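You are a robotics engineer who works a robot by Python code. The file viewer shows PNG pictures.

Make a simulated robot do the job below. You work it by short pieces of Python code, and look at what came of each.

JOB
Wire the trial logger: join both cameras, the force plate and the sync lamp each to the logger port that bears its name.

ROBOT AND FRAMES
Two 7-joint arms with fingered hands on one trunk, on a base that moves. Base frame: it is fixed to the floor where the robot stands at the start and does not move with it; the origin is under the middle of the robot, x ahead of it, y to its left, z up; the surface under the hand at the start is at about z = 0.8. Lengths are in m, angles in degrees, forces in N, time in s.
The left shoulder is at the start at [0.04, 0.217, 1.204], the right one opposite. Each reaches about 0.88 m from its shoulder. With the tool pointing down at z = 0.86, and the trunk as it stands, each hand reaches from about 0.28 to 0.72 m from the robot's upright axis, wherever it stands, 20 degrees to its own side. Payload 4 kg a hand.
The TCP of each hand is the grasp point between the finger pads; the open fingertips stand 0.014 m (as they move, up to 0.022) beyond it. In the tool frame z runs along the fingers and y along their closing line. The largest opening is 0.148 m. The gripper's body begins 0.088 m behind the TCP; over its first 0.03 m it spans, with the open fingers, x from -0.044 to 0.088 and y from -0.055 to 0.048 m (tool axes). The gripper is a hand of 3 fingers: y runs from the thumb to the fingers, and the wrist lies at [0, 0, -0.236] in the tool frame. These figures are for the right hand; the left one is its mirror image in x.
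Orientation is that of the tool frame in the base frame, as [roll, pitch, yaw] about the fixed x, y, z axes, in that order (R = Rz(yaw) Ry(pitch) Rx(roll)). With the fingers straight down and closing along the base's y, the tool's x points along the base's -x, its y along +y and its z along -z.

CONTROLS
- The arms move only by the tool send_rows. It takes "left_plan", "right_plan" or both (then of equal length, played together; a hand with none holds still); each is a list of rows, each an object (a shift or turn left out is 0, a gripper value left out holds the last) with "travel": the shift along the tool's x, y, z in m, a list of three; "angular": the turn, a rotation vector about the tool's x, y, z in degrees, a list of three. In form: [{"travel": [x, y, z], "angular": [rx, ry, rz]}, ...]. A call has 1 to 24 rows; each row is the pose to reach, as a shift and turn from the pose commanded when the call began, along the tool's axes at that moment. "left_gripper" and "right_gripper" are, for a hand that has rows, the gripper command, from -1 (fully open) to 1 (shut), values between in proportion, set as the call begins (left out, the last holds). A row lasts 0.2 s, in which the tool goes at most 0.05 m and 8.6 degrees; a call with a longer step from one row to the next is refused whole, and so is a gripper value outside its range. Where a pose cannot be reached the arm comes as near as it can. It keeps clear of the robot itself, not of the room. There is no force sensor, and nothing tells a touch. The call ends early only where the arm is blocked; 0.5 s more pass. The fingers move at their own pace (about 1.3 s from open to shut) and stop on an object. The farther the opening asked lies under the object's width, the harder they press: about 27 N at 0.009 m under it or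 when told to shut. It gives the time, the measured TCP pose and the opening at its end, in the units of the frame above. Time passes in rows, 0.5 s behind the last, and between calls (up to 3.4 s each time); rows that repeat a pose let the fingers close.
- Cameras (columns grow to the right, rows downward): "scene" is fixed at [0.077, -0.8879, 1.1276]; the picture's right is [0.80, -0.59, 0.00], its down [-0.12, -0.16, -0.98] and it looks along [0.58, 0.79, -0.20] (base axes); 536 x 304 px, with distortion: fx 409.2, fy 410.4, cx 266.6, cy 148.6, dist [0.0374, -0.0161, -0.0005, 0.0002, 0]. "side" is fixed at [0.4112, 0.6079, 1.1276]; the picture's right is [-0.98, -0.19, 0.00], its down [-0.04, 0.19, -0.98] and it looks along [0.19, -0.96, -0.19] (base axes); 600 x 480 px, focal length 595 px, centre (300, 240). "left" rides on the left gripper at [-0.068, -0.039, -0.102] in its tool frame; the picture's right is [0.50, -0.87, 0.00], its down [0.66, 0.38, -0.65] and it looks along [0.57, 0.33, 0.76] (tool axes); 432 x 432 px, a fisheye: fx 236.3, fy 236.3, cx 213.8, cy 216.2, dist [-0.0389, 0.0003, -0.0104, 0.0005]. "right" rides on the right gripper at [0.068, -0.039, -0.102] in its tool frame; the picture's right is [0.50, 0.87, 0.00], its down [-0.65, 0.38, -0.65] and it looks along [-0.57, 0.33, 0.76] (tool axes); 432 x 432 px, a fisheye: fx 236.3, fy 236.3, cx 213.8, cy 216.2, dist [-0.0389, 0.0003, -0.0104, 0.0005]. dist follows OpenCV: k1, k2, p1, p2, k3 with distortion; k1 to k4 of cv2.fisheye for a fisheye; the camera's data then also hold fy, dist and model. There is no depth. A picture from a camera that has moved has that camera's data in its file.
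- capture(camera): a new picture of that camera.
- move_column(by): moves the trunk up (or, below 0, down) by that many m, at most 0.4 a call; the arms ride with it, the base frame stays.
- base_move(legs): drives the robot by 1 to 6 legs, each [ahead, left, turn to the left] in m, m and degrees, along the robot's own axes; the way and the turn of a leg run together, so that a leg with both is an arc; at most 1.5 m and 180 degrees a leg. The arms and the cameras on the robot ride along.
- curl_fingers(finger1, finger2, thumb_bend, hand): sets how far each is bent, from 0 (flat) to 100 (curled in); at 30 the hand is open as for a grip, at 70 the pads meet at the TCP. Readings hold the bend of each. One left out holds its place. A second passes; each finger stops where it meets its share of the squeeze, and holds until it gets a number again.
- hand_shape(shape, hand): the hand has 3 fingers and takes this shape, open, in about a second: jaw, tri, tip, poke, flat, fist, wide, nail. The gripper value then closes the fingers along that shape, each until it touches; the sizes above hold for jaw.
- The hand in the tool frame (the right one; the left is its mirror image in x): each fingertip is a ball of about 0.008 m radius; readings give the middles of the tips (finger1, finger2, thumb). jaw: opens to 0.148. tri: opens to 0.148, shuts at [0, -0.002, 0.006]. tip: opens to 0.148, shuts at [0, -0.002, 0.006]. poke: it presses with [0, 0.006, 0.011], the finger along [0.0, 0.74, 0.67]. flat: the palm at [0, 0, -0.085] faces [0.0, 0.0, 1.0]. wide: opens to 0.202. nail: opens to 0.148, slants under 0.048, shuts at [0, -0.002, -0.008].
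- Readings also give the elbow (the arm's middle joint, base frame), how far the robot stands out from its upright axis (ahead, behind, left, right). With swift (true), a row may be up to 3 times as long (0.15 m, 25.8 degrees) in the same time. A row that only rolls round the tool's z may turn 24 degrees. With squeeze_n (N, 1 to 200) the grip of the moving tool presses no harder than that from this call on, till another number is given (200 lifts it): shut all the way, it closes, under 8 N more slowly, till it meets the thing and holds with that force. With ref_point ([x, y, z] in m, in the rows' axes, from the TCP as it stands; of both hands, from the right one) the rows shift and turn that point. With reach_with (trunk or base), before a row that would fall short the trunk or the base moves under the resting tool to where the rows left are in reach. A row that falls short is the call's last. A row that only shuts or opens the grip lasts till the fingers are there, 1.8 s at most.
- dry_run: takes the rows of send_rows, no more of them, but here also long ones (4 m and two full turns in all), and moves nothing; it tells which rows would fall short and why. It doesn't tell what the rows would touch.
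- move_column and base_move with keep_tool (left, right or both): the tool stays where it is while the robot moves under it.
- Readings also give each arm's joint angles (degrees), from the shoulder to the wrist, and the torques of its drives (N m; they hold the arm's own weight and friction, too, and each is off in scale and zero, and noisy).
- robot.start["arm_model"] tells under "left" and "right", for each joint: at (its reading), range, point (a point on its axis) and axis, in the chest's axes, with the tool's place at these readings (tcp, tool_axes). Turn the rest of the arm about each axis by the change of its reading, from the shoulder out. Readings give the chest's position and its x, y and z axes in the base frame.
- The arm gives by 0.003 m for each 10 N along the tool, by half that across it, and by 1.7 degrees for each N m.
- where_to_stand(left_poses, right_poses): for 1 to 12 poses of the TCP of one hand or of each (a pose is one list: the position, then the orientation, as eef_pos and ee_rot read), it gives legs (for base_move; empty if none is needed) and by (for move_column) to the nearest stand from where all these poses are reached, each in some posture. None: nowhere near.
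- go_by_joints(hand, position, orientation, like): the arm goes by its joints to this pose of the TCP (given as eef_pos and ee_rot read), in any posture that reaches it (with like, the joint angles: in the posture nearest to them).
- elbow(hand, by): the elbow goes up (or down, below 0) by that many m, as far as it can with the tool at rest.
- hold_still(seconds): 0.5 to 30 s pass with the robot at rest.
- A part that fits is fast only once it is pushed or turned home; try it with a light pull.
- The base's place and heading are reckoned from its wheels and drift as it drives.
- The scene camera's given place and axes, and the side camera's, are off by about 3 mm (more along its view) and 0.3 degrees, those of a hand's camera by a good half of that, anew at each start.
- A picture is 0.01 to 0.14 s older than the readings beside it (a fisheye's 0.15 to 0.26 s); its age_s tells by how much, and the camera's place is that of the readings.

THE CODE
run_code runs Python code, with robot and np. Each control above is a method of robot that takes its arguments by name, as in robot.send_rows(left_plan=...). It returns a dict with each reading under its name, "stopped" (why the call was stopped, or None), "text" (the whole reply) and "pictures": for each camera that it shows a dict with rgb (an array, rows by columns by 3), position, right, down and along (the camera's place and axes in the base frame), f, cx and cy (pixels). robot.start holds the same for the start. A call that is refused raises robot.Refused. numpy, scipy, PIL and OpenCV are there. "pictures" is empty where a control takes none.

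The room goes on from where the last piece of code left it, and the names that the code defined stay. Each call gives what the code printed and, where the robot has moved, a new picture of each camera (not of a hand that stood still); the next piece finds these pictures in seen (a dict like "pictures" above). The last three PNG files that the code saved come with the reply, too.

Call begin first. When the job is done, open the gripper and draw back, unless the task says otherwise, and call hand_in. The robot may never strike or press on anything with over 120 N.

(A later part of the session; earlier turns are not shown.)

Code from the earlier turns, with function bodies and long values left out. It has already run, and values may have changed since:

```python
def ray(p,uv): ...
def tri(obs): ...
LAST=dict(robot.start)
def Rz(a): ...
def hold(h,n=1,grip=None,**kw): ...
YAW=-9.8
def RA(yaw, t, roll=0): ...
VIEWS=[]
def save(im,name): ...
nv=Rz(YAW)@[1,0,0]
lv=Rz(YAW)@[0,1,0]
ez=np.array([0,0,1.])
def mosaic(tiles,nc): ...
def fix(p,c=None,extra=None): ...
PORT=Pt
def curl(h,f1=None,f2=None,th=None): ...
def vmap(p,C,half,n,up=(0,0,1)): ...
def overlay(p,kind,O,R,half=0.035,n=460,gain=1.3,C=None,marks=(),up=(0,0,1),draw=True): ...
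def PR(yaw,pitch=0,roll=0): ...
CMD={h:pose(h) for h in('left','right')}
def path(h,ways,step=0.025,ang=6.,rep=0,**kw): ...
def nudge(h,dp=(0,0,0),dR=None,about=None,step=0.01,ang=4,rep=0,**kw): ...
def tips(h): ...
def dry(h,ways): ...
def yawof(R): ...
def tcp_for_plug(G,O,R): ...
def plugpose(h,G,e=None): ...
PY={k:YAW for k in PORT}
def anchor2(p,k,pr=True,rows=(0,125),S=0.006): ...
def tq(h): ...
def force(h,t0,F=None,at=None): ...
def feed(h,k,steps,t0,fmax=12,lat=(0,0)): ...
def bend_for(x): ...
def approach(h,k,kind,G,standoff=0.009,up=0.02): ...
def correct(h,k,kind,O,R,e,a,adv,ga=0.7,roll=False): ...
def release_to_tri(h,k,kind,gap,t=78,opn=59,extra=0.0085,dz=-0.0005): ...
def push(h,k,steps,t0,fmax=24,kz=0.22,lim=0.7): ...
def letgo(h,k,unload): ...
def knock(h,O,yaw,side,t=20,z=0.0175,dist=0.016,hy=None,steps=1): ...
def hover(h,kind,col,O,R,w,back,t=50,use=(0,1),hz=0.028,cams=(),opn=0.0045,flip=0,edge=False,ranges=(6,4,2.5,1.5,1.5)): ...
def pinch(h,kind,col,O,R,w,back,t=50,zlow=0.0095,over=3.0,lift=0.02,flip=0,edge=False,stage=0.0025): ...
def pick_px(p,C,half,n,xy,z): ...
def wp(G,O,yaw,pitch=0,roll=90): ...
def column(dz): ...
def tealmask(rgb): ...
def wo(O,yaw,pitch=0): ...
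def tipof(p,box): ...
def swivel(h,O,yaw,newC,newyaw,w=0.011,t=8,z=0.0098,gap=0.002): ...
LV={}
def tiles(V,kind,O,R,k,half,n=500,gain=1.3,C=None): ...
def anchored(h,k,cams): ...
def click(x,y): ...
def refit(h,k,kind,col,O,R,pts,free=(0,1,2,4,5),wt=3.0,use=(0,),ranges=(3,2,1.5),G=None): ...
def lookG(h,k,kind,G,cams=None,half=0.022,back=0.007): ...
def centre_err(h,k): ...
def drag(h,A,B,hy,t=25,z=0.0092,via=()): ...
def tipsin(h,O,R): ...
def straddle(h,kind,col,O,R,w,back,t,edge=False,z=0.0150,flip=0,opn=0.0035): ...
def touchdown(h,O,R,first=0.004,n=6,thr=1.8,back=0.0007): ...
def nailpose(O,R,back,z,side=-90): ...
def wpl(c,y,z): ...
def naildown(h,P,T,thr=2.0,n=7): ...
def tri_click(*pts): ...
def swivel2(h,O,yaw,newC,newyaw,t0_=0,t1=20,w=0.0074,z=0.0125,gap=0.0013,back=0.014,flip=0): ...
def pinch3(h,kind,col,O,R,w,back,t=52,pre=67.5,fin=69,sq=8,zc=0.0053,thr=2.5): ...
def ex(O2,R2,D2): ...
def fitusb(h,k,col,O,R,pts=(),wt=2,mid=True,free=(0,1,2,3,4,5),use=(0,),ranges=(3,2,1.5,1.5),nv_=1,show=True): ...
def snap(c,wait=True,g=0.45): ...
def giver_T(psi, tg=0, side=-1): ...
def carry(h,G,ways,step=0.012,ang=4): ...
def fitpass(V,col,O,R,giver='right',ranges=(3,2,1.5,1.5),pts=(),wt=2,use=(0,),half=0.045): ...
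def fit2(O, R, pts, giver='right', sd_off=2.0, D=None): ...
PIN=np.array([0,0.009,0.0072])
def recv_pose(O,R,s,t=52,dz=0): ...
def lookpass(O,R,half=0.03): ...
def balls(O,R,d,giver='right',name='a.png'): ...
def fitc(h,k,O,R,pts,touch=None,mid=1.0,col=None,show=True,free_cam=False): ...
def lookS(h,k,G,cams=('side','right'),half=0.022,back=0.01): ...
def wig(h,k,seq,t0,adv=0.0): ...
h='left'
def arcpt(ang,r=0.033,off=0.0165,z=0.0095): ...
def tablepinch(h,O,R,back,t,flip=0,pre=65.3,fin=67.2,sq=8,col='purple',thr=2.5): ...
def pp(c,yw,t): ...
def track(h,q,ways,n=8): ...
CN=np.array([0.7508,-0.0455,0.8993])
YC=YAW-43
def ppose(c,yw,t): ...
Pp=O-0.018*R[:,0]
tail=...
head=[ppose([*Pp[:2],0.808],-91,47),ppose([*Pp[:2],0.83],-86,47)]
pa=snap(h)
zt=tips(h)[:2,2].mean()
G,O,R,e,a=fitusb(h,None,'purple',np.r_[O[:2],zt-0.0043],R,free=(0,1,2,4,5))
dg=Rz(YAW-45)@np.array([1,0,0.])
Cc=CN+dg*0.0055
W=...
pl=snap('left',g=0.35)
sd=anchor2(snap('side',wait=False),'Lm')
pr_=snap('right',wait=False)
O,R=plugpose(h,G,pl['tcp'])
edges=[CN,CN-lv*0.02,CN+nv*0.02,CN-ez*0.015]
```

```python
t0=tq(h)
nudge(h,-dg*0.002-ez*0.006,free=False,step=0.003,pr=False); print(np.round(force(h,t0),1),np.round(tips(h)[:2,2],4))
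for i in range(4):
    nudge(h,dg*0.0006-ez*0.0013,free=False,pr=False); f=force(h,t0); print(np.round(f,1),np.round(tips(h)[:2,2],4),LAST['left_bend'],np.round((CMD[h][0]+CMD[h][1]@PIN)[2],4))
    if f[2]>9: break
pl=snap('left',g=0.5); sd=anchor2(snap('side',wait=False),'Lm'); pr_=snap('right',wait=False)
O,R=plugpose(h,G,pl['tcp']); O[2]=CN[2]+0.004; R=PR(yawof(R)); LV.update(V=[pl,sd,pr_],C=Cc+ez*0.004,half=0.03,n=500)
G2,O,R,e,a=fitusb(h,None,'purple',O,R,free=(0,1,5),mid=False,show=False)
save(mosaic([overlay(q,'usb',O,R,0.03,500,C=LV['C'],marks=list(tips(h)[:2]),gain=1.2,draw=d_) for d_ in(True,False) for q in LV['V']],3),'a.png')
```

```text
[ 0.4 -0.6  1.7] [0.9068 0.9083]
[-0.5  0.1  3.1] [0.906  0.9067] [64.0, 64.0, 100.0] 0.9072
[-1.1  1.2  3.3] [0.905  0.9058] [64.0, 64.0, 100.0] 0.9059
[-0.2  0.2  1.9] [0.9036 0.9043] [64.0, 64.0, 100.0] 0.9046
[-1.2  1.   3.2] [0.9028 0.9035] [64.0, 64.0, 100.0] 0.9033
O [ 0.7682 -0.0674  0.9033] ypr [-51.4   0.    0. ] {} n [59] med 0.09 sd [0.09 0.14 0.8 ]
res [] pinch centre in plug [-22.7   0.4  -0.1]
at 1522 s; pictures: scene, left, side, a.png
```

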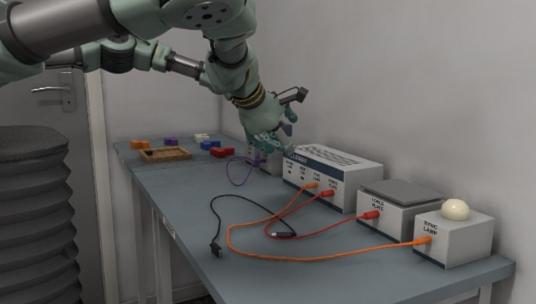

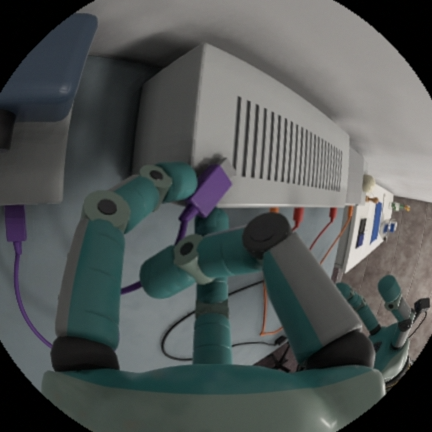

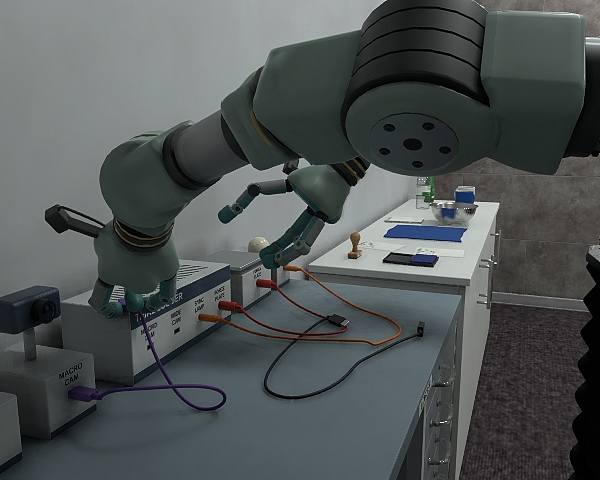

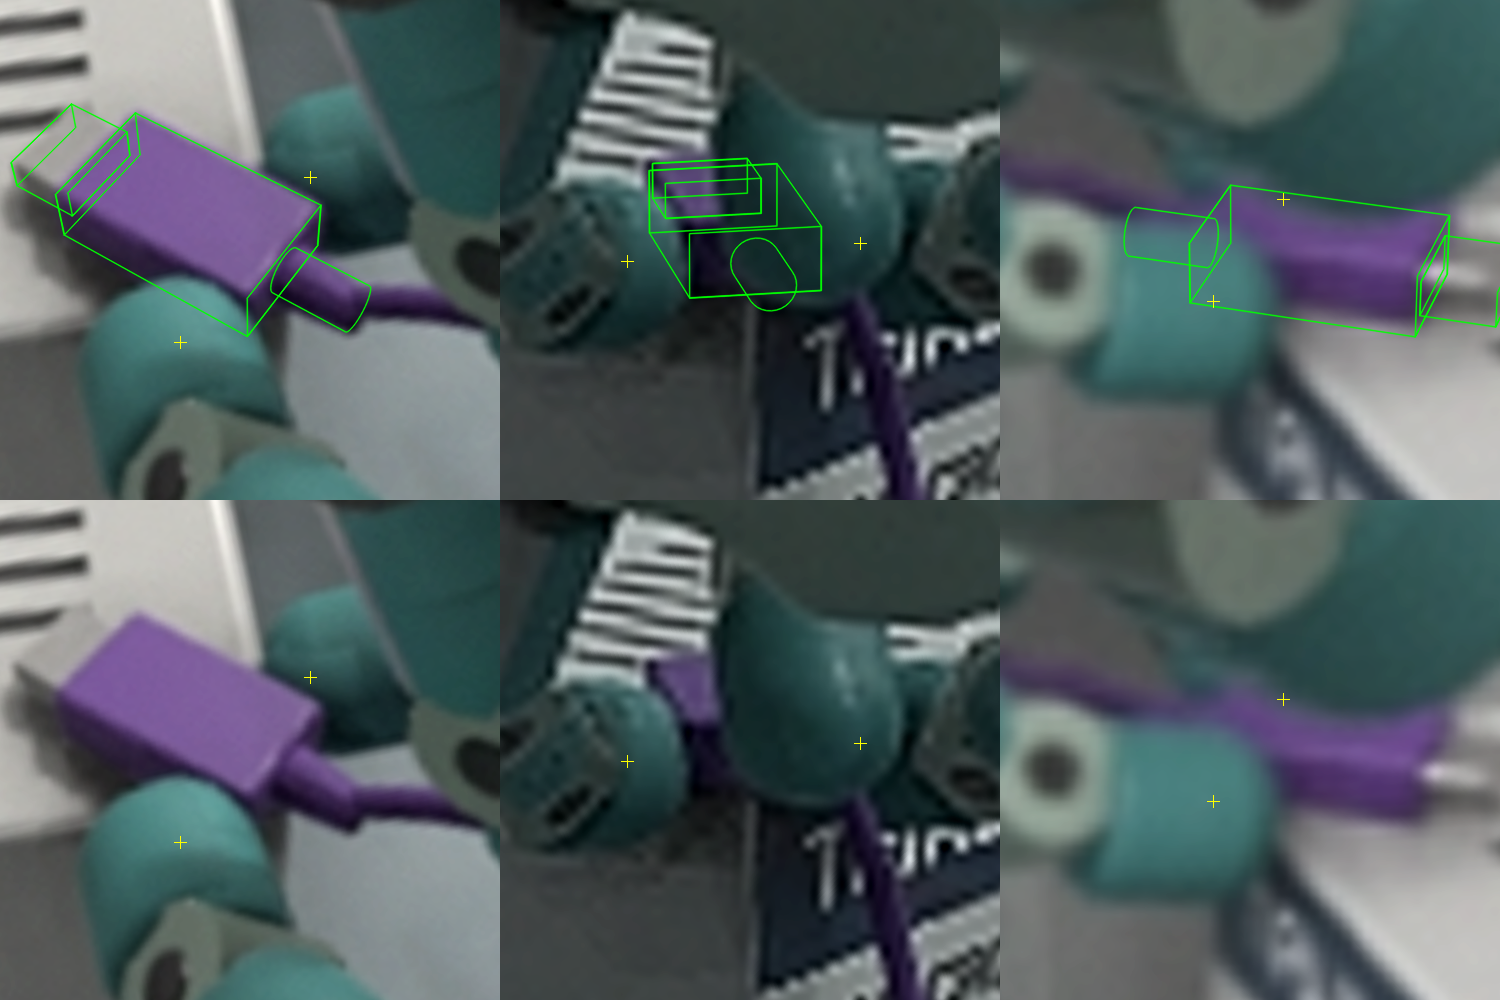

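```python
hold(h,1,squeeze_n=12); curl(h,67.5,67.5)
nudge(h,ez*0.010,free=False,step=0.003)
pl=snap('left',g=0.4); O,R=plugpose(h,G2,pl['tcp']); tiles([pl],'usb',O,R,None,0.03,n=600,C=O-0.014*R[:,0])
G,O,R,e,a=fitusb(h,None,'purple',O,R,free=(0,1,2,4,5))
port=[ppose([0.685,-0.072,0.85],YAW,47),ppose([0.715,-0.077,0.84],YAW,47),ppose([0.70,-0.075,0.84],YAW,76)]
out=ppose(CN-dg*0.045+ez*0.02,YC,47)
for mid in ([],[ppose([0.64,-0.02,0.89],-50,50),ppose([0.62,-0.03,0.87],-25,50)],[ppose([0.61,0,0.88],-60,50),ppose([0.605,0,0.86],-40,50)],[ppose([0.62,-0.02,0.90],-50,62),ppose([0.63,-0.04,0.88],-20,60)],[ppose([0.62,-0.02,0.90],-50,35),ppose([0.63,-0.04,0.88],-20,35)]):
    dry(h,[out]+mid+port)
```

```text
bend [65.0, 65.0, 100.0] tips [[-0.014, 0.0088, 0.008], [0.0142, 0.008, 0.007], [-0.0002, 0.0296, -0.039]] w 0.0369
left cmd [ 0.755  -0.0511  0.9248] read-cmd [ 1.6 -1.1  0.5] [ 0.2 -0.1 -0.3]
O [ 0.7672 -0.0676  0.9176] ypr [-54.   -5.8   0.2] {} n [62] med 0.08 sd [0.2  0.29 0.5  2.23 0.86]
res [] pinch centre in plug [-20.3   0.   -1.8]
left hand would fall short: row 4 (row 4: joint 3, 5 at its end (1 is at the shoulder); short by 0.01 m and 14.0 degrees; another posture of the arm reaches the last pose; with reach_with the robot looks for a place from which the rows are in reach)
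every row is in reach
every row is in reach
every row is in reach
left hand would fall short: row 6 (row 6: joint 3, 5 at its end (1 is at the shoulder); short by 0.011 m and 14.0 degrees; another posture of the arm reaches the last pose; with reach_with the robot looks for a place from which the rows are in reach)
at 1526 s; pictures: scene, left, side, a.png
```

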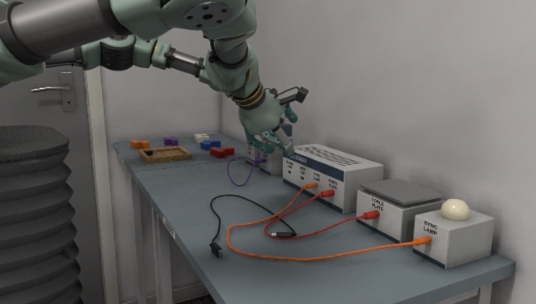

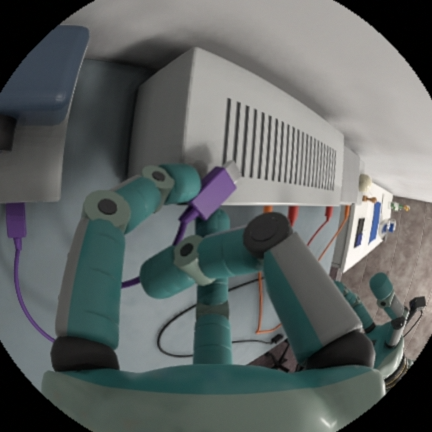

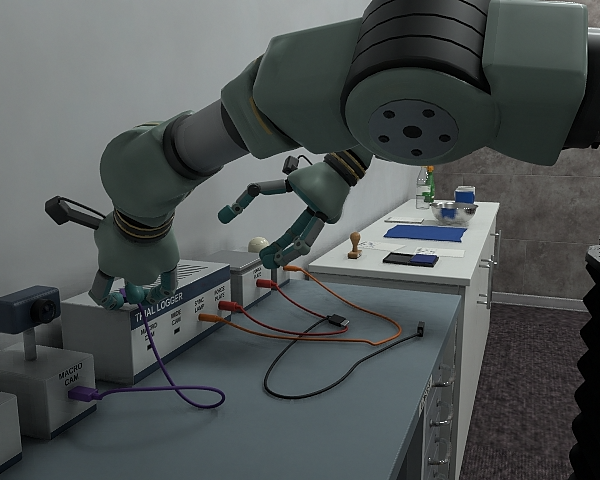

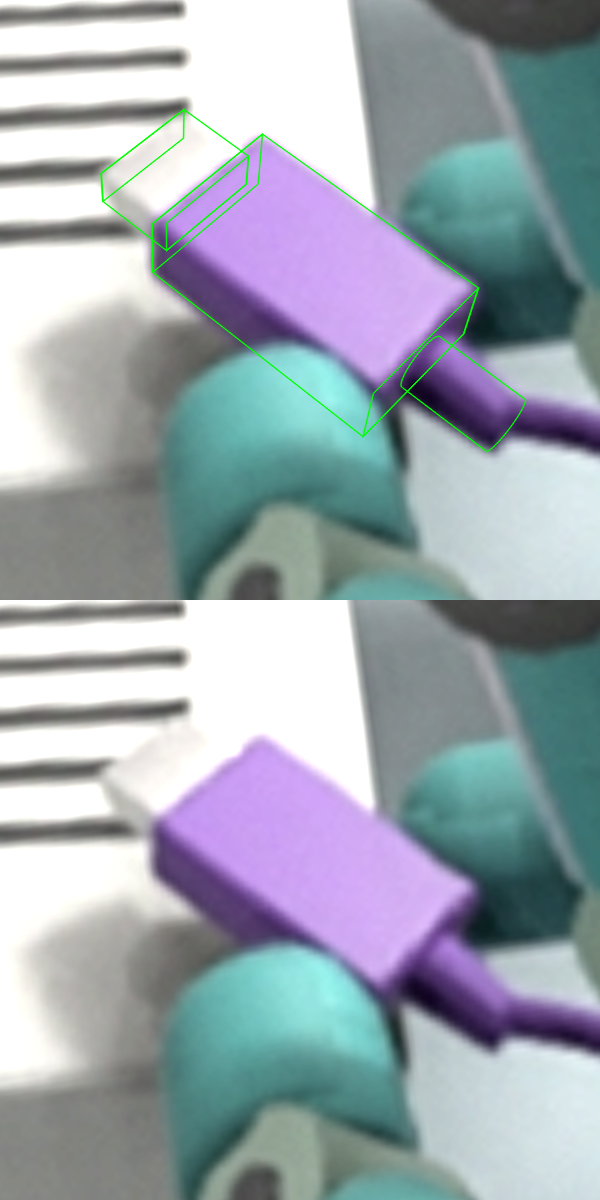

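```python
k='Lm'; F=PR(PY[k])
W=[out,ppose([0.64,-0.02,0.89],-50,50),ppose([0.62,-0.03,0.87],-25,50),tcp_for_plug(G,PORT[k]-nv*0.04+ez*0.006,F),tcp_for_plug(G,PORT[k]-nv*0.021,F)]
path(h,W,step=0.015,ang=4); print(LAST['left_joint angles'],LAST['left_elbow'],LAST['left_bend'])
Wr=[(np.array([0.662,-0.205,0.892]),RA(20,58))]
if 'every row' in dry('right',Wr)['text']: path('right',Wr,step=0.025)
RSH=None; O,R=lookS(h,k,G,half=0.028,back=0.016)
```

```text
left cmd [ 0.7044 -0.0754  0.8497] read-cmd [ 0.1 -0.4  0.7] [ 0.2 -0.1  0. ]
[100.9, -8.1, -132.3, 64.3, 84.4, -47.2, -83.0] [0.3971, 0.1432, 1.1651] [65.0, 65.0, 100.0]
every row is in reach
right cmd [ 0.6621 -0.2053  0.8921] read-cmd [ 0.8 -2.   0.8] [-0.   0.1  0. ]
left anchor shift mm [-1.2  0.4 -1.2] ncc 0.93
right anchor shift mm [0.2 0.7 1.3] ncc 0.53
at 1535 s; pictures: scene, right, left, side, a.png
```

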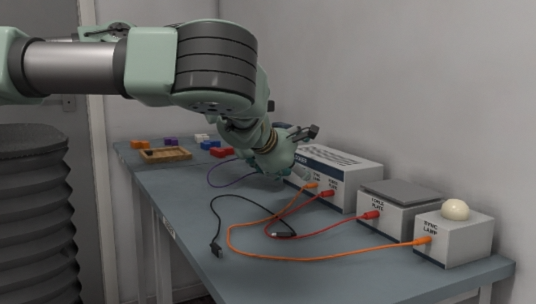

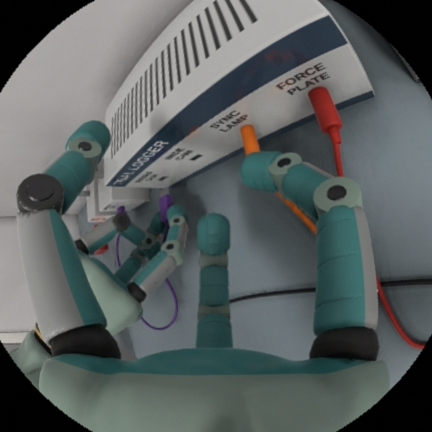

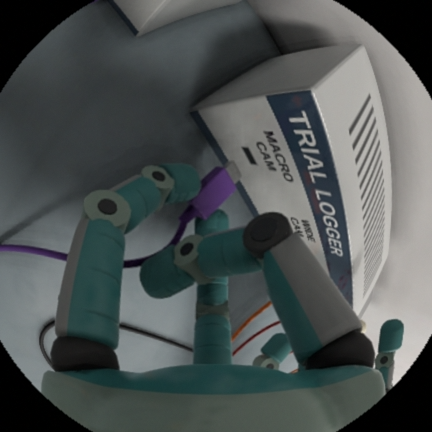

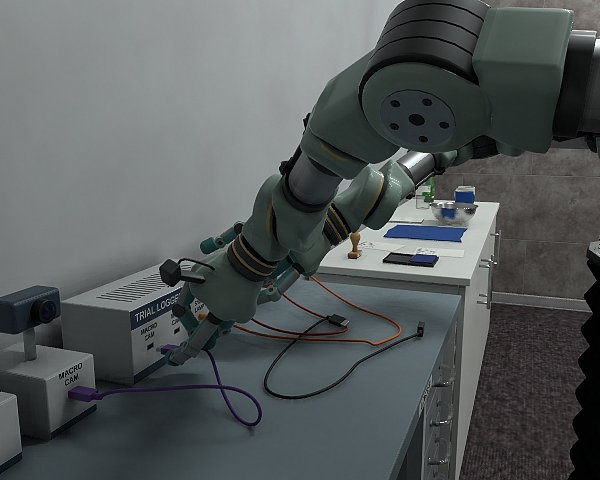

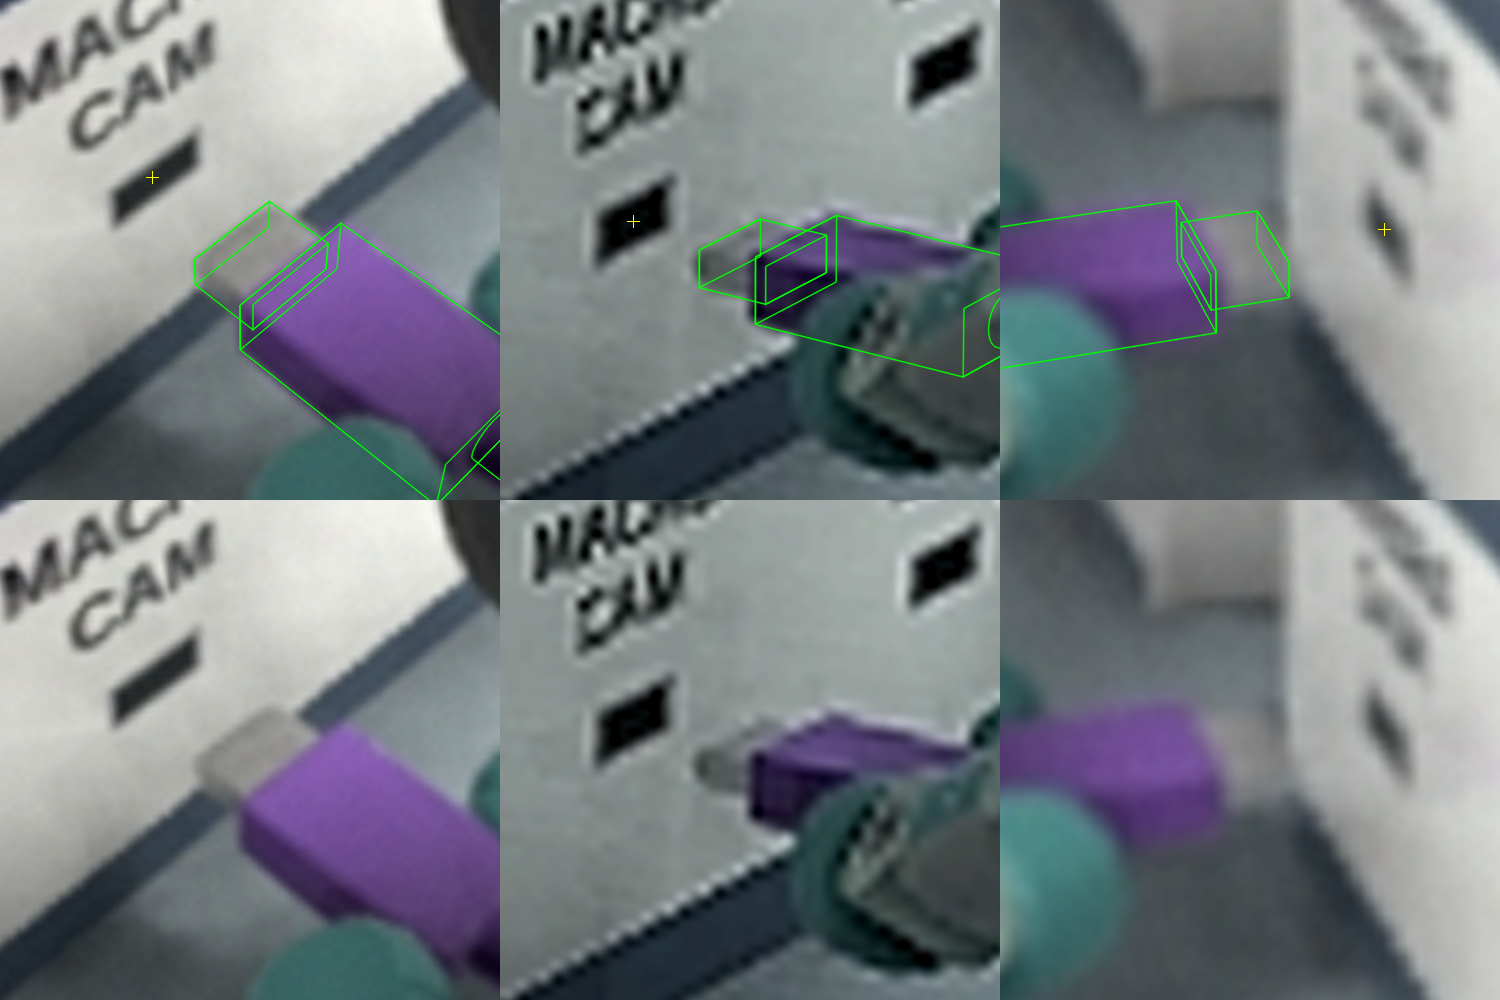

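```python
def pin(i,xy,k):
    global RSH
    V=LV['V']; q=V[i]; _,u=click(*xy); d=ray(q,u); d=d[1] if isinstance(d,tuple) else d; d=np.ravel(d)/np.linalg.norm(d); v=PORT[k]-q['position']; off=v-d*(v@d)
    return i,off
i,off=pin(2,(1388,733),k); print(off)
pts=[((342,723),(0,-8,4)),((240,808),(0,8,4)),((240,849),(0,8,-4)),((838,713),(0,-8,4)),((749,753),(0,8,4)),((750,820),(0,8,-4)),((1187,702),(0,8,4)),((1222,772),(0,-8,4)),((1224,830),(0,-8,-4))]
def fitS(h,k,O,R,pts,offs={},col=None):
    V=LV['V']; ob=[(click(*xy),m) for xy,m in pts]
    for i,o in offs.items(): V[i]=dict(V[i],position=V[i]['position']+o)
    n=LV['n']; pts2=[]
    for (i,u),m in ob:
        d=np.ravel(ray(V[i],u)); d=d/np.linalg.norm(d); f,_=vmap(V[i],LV['C'],LV['half'],n); xy=f(V[i]['position']+d*0.2)[0]; pts2.append(((xy[0]+i*n,xy[1]),m))
    r=fitc(h,k,O,R,pts2,mid=0.3,show=True)
    if col: fitusb(h,k,col,r[1],r[2],nv_=3,mid=False,pts=pts2,wt=1,ranges=(1.5,1.5),show=False)
    return r
G,O,R,e,a=fitS(h,k,O,R,pts,{2:off},col='purple')
RSH=LV['V'][2]['position']-fix(VIEWS[-1])['position']; print(RSH)
```

```text
[-0.0003  0.0004  0.0004]
res px [ 0.2 -0.2  0.4 -0.1  0.2 -0.2 -0.1 -0.   0.6  0.3  0.3  0.2  0.1  0.9 -0.1  0.4  0.4  0.3] pinch in plug [-20.9   0.   -1.3] sd [0.2 0.3 0.3 1.9 3.  1.6]
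tip (ahead,left,up) mm [-13.28   0.1   -0.4 ] yaw,pitch(down+),roll [ 0.  -2.3 -0.9]
O [ 0.7217 -0.0784  0.8398] ypr [-10.3  -1.6   0.6] {} n [62, 18, 23] med 0.15 sd [0.12 0.15 0.22 1.45 1.58 1.02]
res [ 0.4  0.1  1.1  0.2  0.6 -0.2 -0.  -0.1  0.6 -0.2  0.3 -0.1 -0.2  0.8 -0.1  0.5  0.3  0.4] pinch centre in plug [-20.8  -0.1  -1.9]
tip (ahead,left,up) mm [-13.35  -0.03  -0.19] yaw,pitch(down+),roll [-0.5 -1.6  0.6]
[-0.0001  0.0011  0.0018]
at 1535 s; pictures: a.png
```

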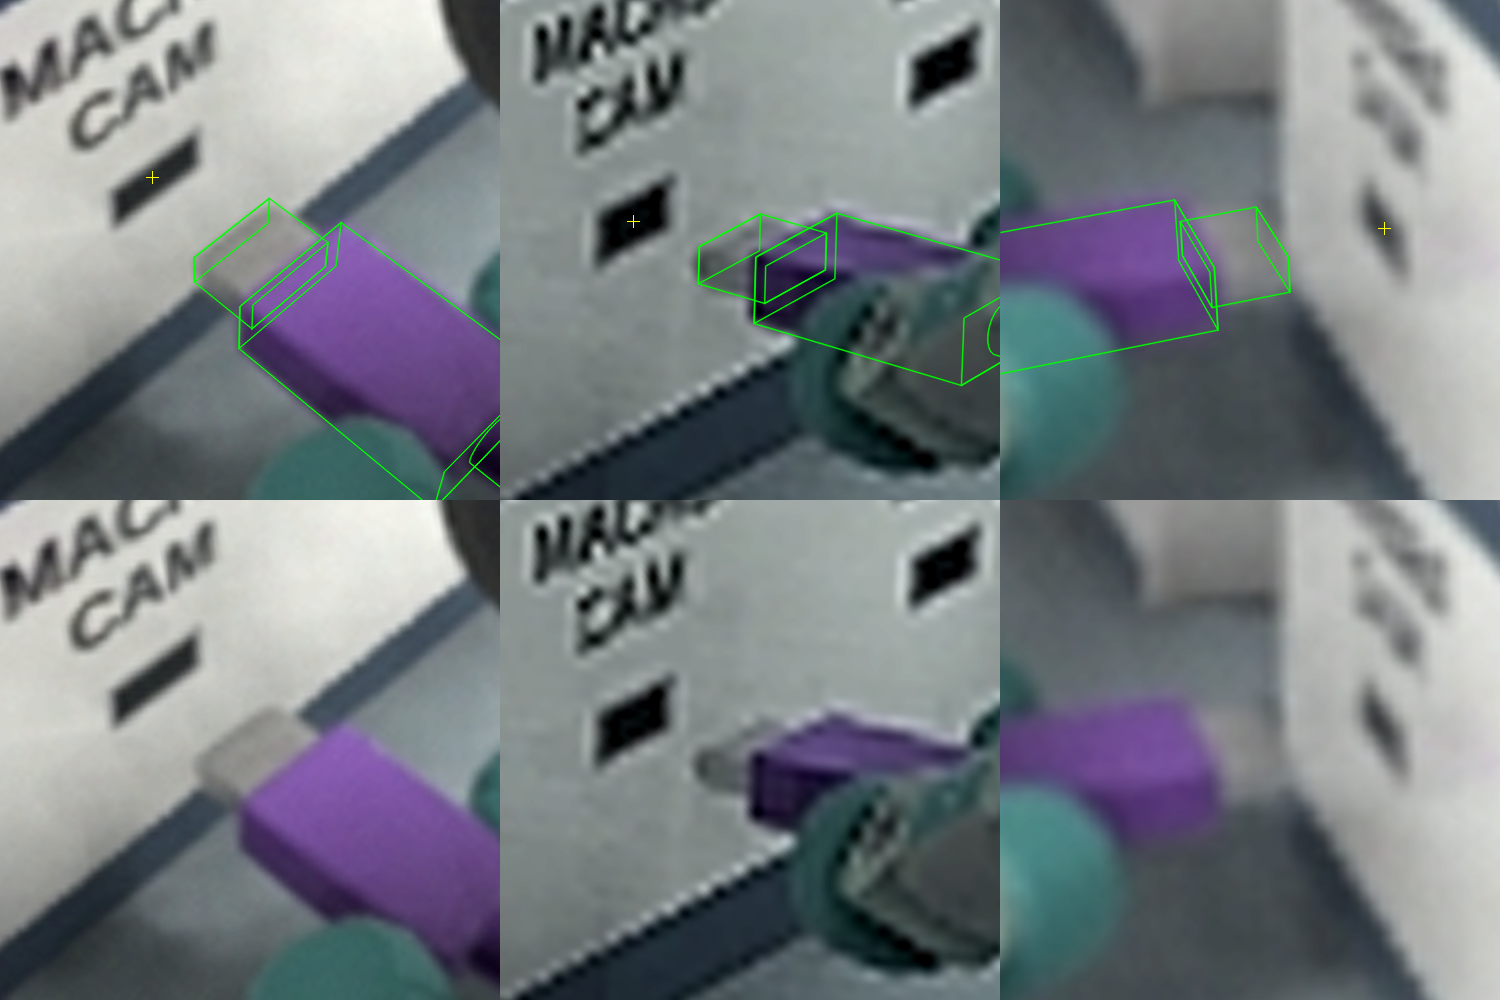

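```python
V=LV['V']; X,res=tri([(V[0],np.array([267,231.])),(V[2],np.array([122,222.]))]); Pt,Tt=V[0]['tcp']
print('thumb knuckle: port frame',np.round(F.T@(X-PORT[k])*1000,1),'tool',np.round(Tt.T@(X-Pt)*1000,1),res)
correct(h,k,'usb',O,R,np.array([0,0.0,-0.0003]),np.array([-0.3,-1.5,0]),0.0115,ga=0.8)
O,R=lookS(h,k,G)
G,O,R,e,a=fitusb(h,k,'purple',O,R,nv_=3,mid=False,ranges=(2,1.5,1.5))
```

```text
thumb knuckle: port frame [-47.9   3.2  53.9] tool [ -3.3 -25.  -38.5] [-0.4  0.3 -0.7 -1.1]
left cmd [ 0.7159 -0.0775  0.8506] read-cmd [-1.3  0.9 -0.7] [-0.2  0.2  0.3]
left anchor shift mm [-1.1  0.8 -1.3] ncc 0.92
O [ 0.7328 -0.0795  0.8401] ypr [-9.8  0.7  2.1] {} n [63, 17, 22] med 0.19 sd [0.13 0.21 0.31 1.87 2.27 1.43]
res [] pinch centre in plug [-20.6  -0.3  -2.4]
tip (ahead,left,up) mm [-2.27  0.85 -0.25] yaw,pitch(down+),roll [0.  0.7 2.1]
at 1536 s; pictures: scene, left, side, a.png
```

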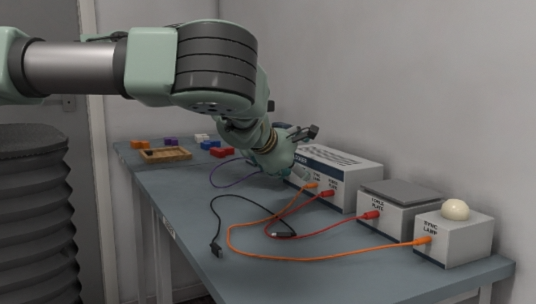

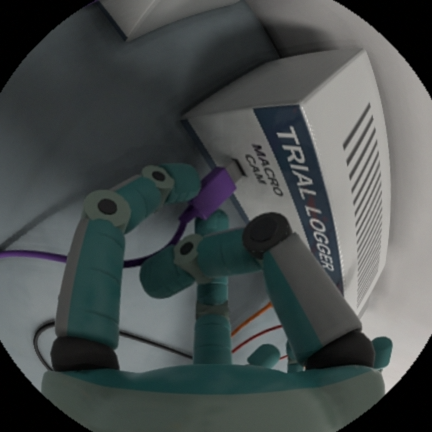

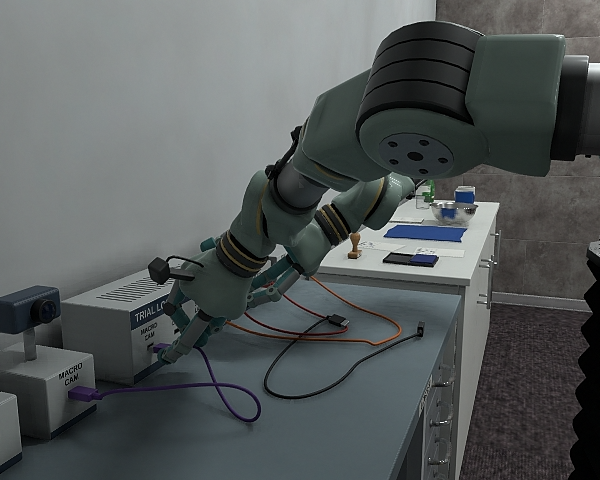

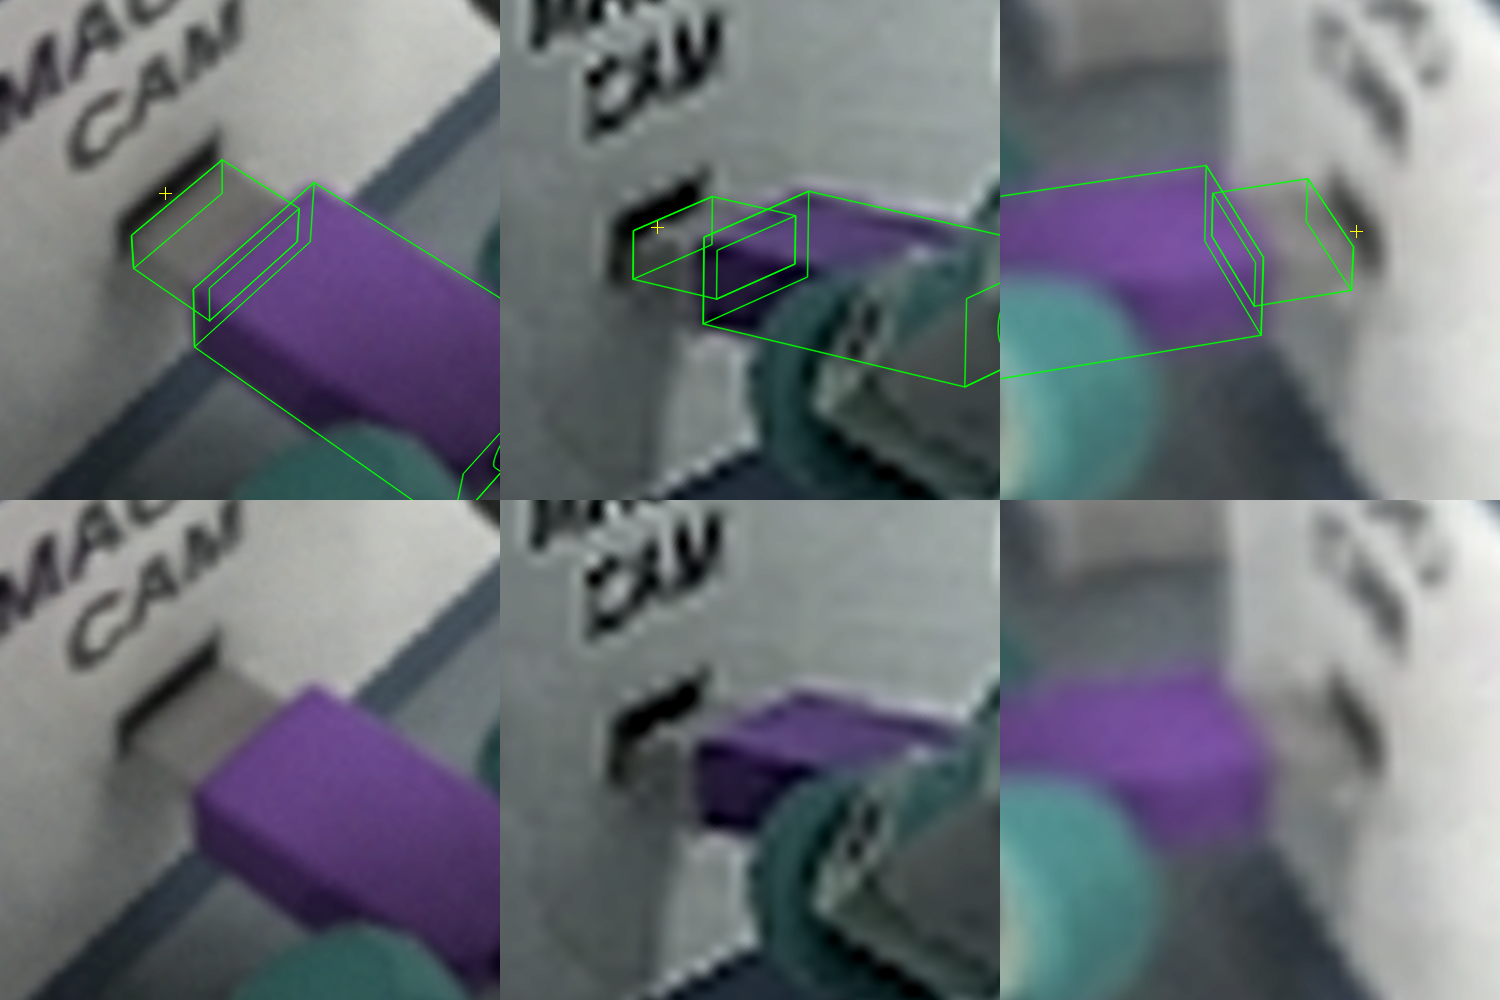

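```python
nudge(h,F@np.array([0.0015,-0.0006,0.0006]),free=False,step=0.003)
O,R=lookS(h,k,G)
G,O,R,e,a=fitusb(h,k,'purple',O,R,nv_=3,mid=False,ranges=(2,1.5,1.5))
```

```text
left cmd [ 0.7173 -0.0784  0.8512] read-cmd [-0.  -0.5 -0.5] [-0.2  0.2  0.2]
left anchor shift mm [-0.7  1.5 -1.7] ncc 0.92
O [ 0.7345 -0.0799  0.841 ] ypr [-9.4 -1.3  3.9] {} n [61, 16, 23] med 0.13 sd [0.11 0.2  0.28 1.61 1.69 1.19]
res [] pinch centre in plug [-20.3  -0.3  -2.4]
tip (ahead,left,up) mm [-0.56  0.88  1.  ] yaw,pitch(down+),roll [ 0.4 -1.3  3.9]
at 1538 s; pictures: scene, side, a.png
```

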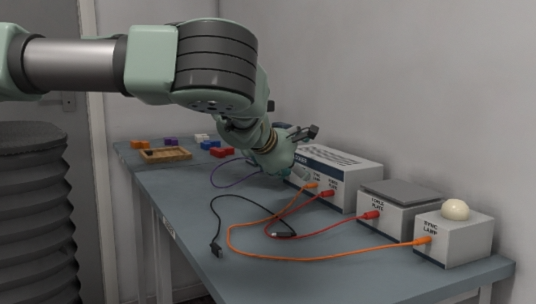

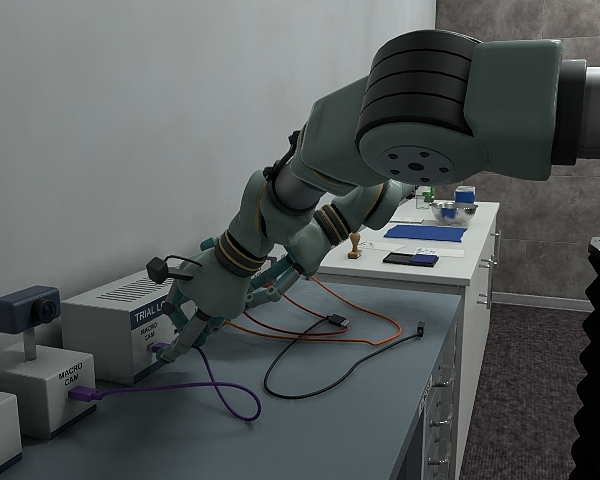

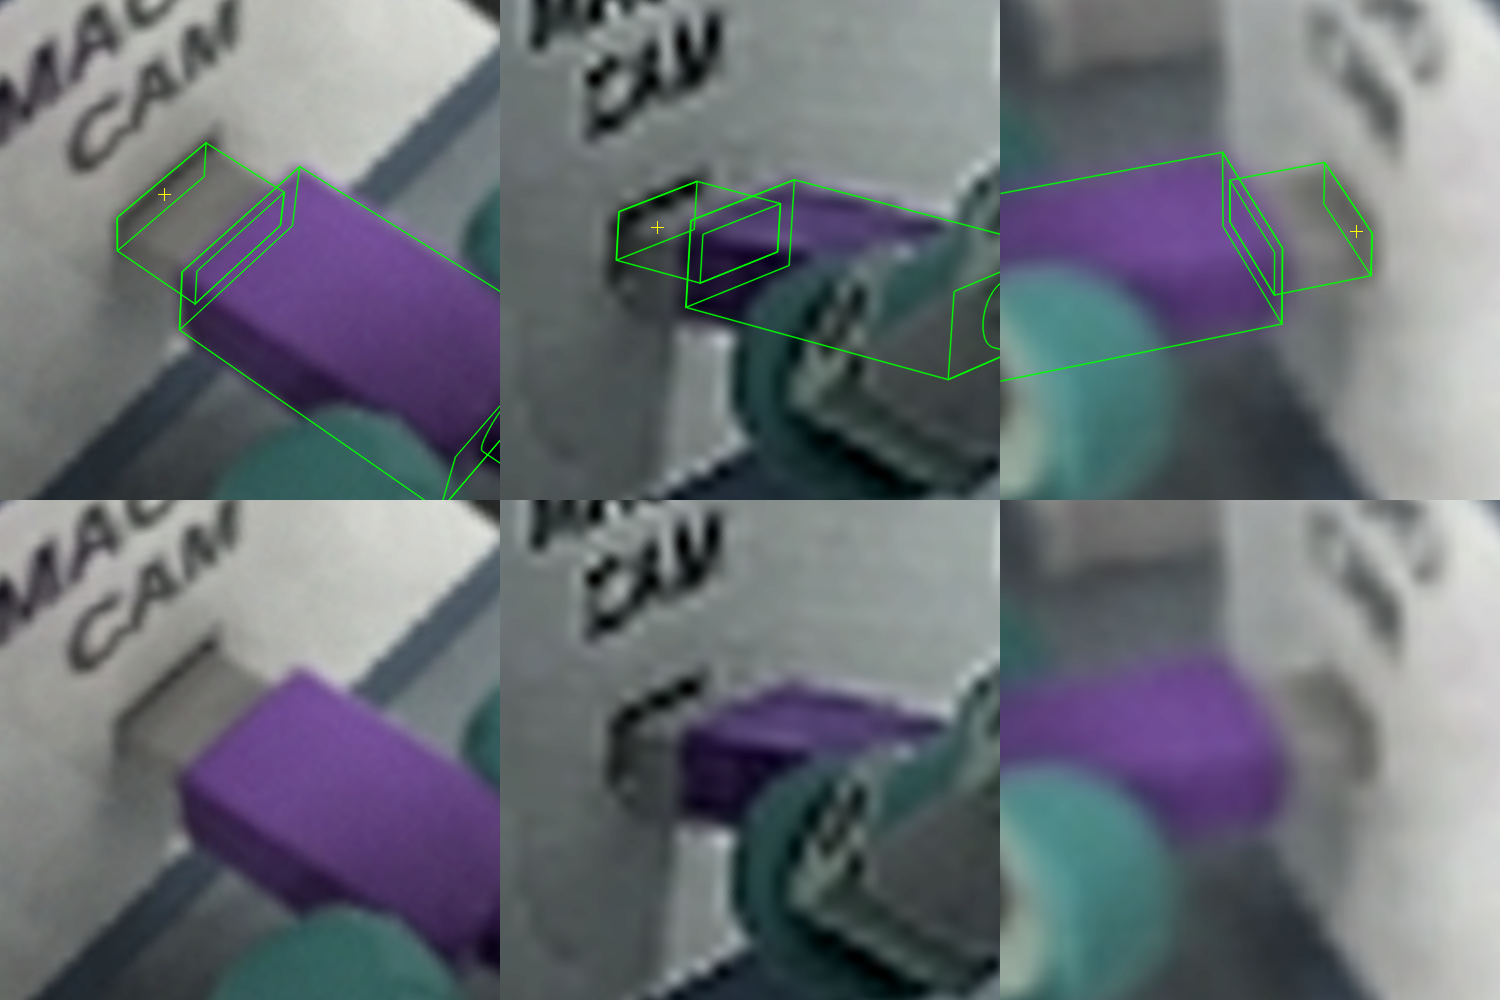

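```python
hold(h,1,squeeze_n=14)
t0=tq(h)
feed(h,k,[1.3],t0,fmax=6,lat=(-0.2,-0.1))
feed(h,k,[1.2,1.2,1.2],t0,fmax=6,lat=(0,0.15))
O,R=lookS(h,k,G)
G,O,R,e,a=fitusb(h,k,'purple',O-nv*0.001,R,nv_=3,mid=False,ranges=(3,2,1.5,1.5))
```

```text
fed 1.3 F [-1.6  0.2  0.7] read-cmd [-1.3  1.4  0. ] [65.0, 65.0, 100.0]
fed 1.2 F [-2.2  0.8  0.3] read-cmd [-0.6  1.4  0.2] [65.0, 65.0, 100.0]
fed 2.4 F [-3.2  0.6  0.4] read-cmd [-1.4  1.9 -0.6] [65.0, 65.0, 100.0]
fed 3.6 F [-4.1  0.7  0.2] read-cmd [-0.8  1.9 -1.4] [65.0, 64.0, 100.0]
left anchor shift mm [-1.1  1.  -1.3] ncc 0.91
O [ 0.7366 -0.0807  0.8403] ypr [-10.   -1.6   3.5] {} n [59, 16, 22] med 0.16 sd [0.1  0.19 0.28 1.73 1.9  1.17]
res [] pinch centre in plug [-19.3  -0.5  -1.9]
tip (ahead,left,up) mm [1.73 0.27 0.34] yaw,pitch(down+),roll [-0.2 -1.6  3.5]
at 1540 s; pictures: scene, left, side, a.png
```

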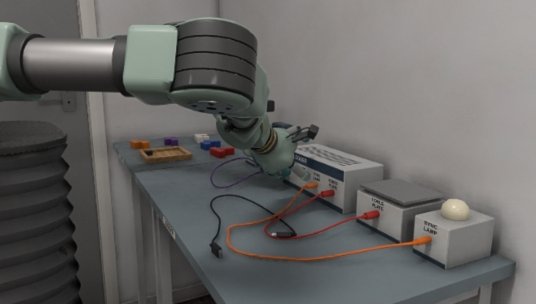

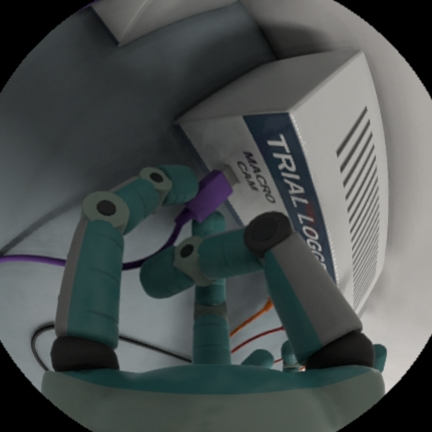

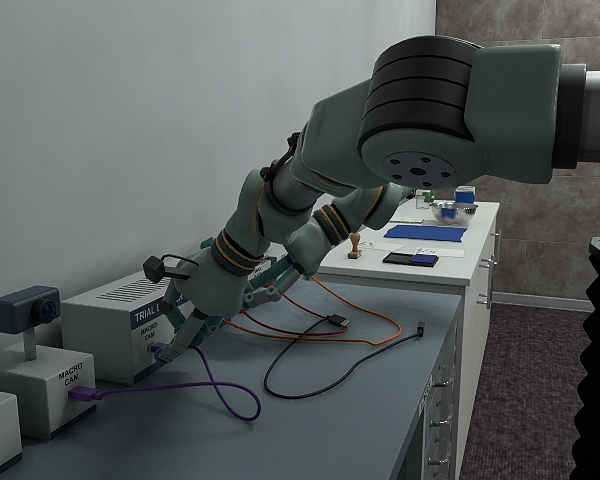

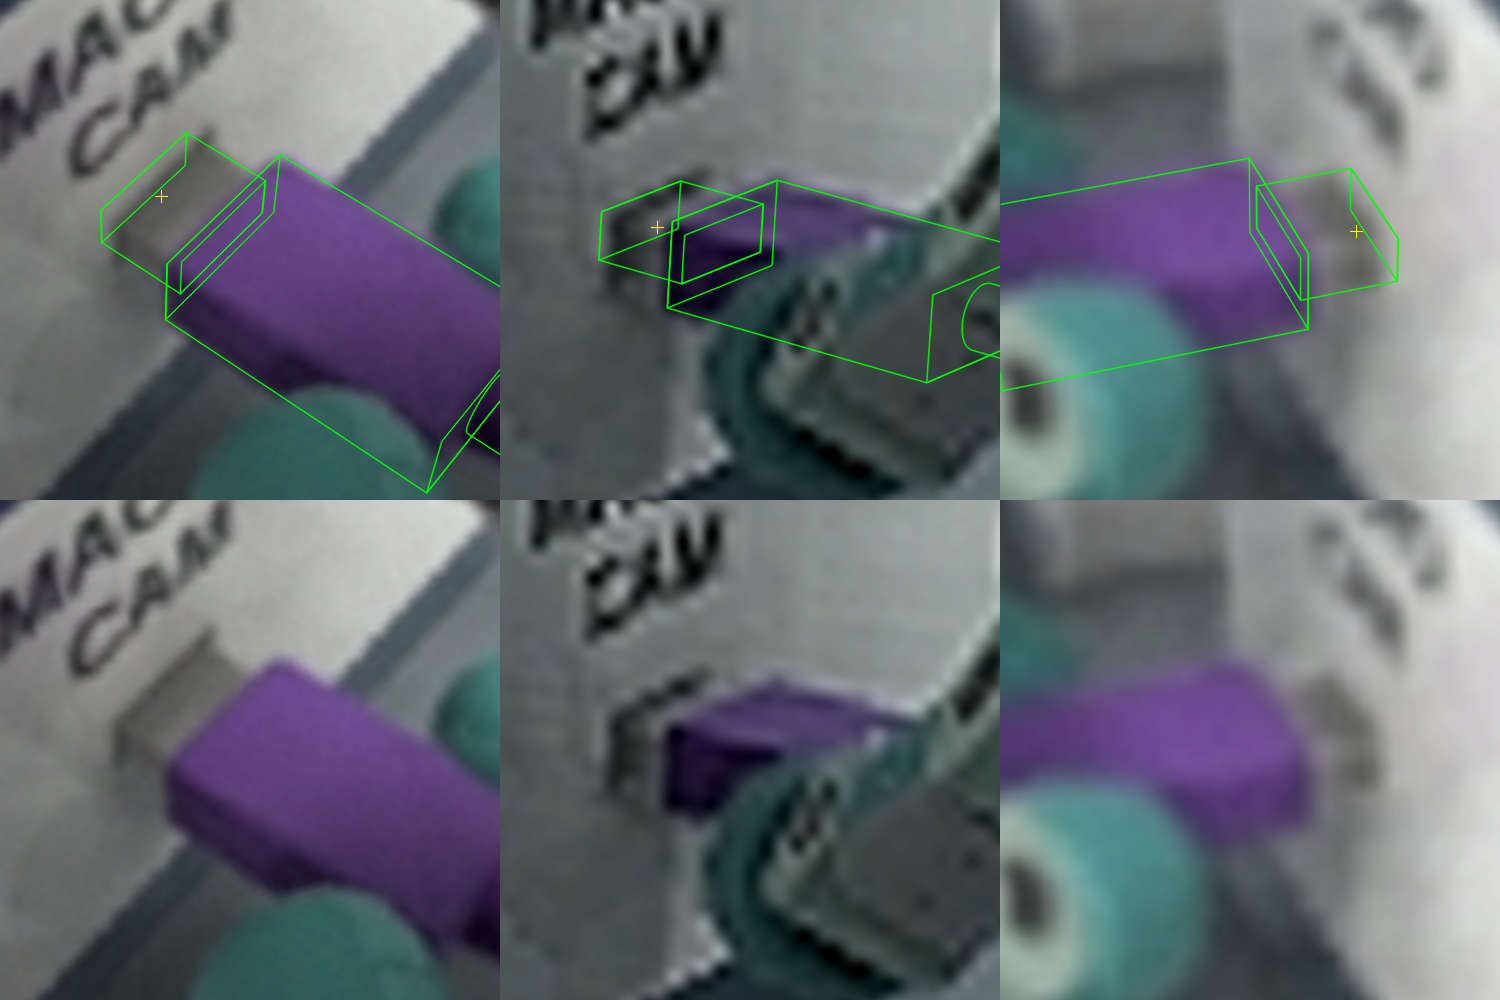

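```python
hold(h,1,squeeze_n=16); curl(h,67.5,67.5)
wig(h,k,[(0,-1.5),(1,-2),(0,2),(1,2),(0,-1)],t0,adv=0.8)
O0,R0=O+nv*0.001,R
O,R=lookS(h,k,G)
G,O,R,e,a=fitusb(h,k,'purple',O0,R0,nv_=3,mid=False,ranges=(3,2,1.5,1.5))
```

```text
bend [64.0, 65.0, 100.0] tips [[-0.0125, 0.0126, 0.0069], [0.0124, 0.0127, 0.0056], [-0.0002, 0.0279, -0.0405]] w 0.037
x -1.5 F [0.8 0.1 0.3] read-cmd [-1.8  1.2 -0.4] [65.0, 67.0, 100.0]
y -2 F [ 1.4 -0.  -0.3] read-cmd [ 0.6  1.5 -0.3] [65.0, 67.0, 100.0]
x 2 F [ 1.  -0.2 -0.1] read-cmd [ 0.7  0.7 -0.2] [65.0, 67.0, 100.0]
y 2 F [-1.5  0.   1.1] read-cmd [ 0.   1.7 -0.4] [65.0, 67.0, 100.0]
x -1 F [-2.3 -0.2  0.7] read-cmd [-0.2  0.9 -0.3] [65.0, 67.0, 100.0]
left anchor shift mm [-0.5  0.9 -1. ] ncc 0.82
O [ 0.735  -0.0778  0.8396] ypr [-0.2  1.2  0.9] {} n [31, 4, 10] med 0.13 sd [0.23 0.33 0.31 3.16 2.85 1.44]
res [] pinch centre in plug [-12.2   0.8   0.2]
tip (ahead,left,up) mm [-0.53  4.48 -0.78] yaw,pitch(down+),roll [9.6 1.2 0.9]
at 1547 s; pictures: scene, left, side, a.png
```

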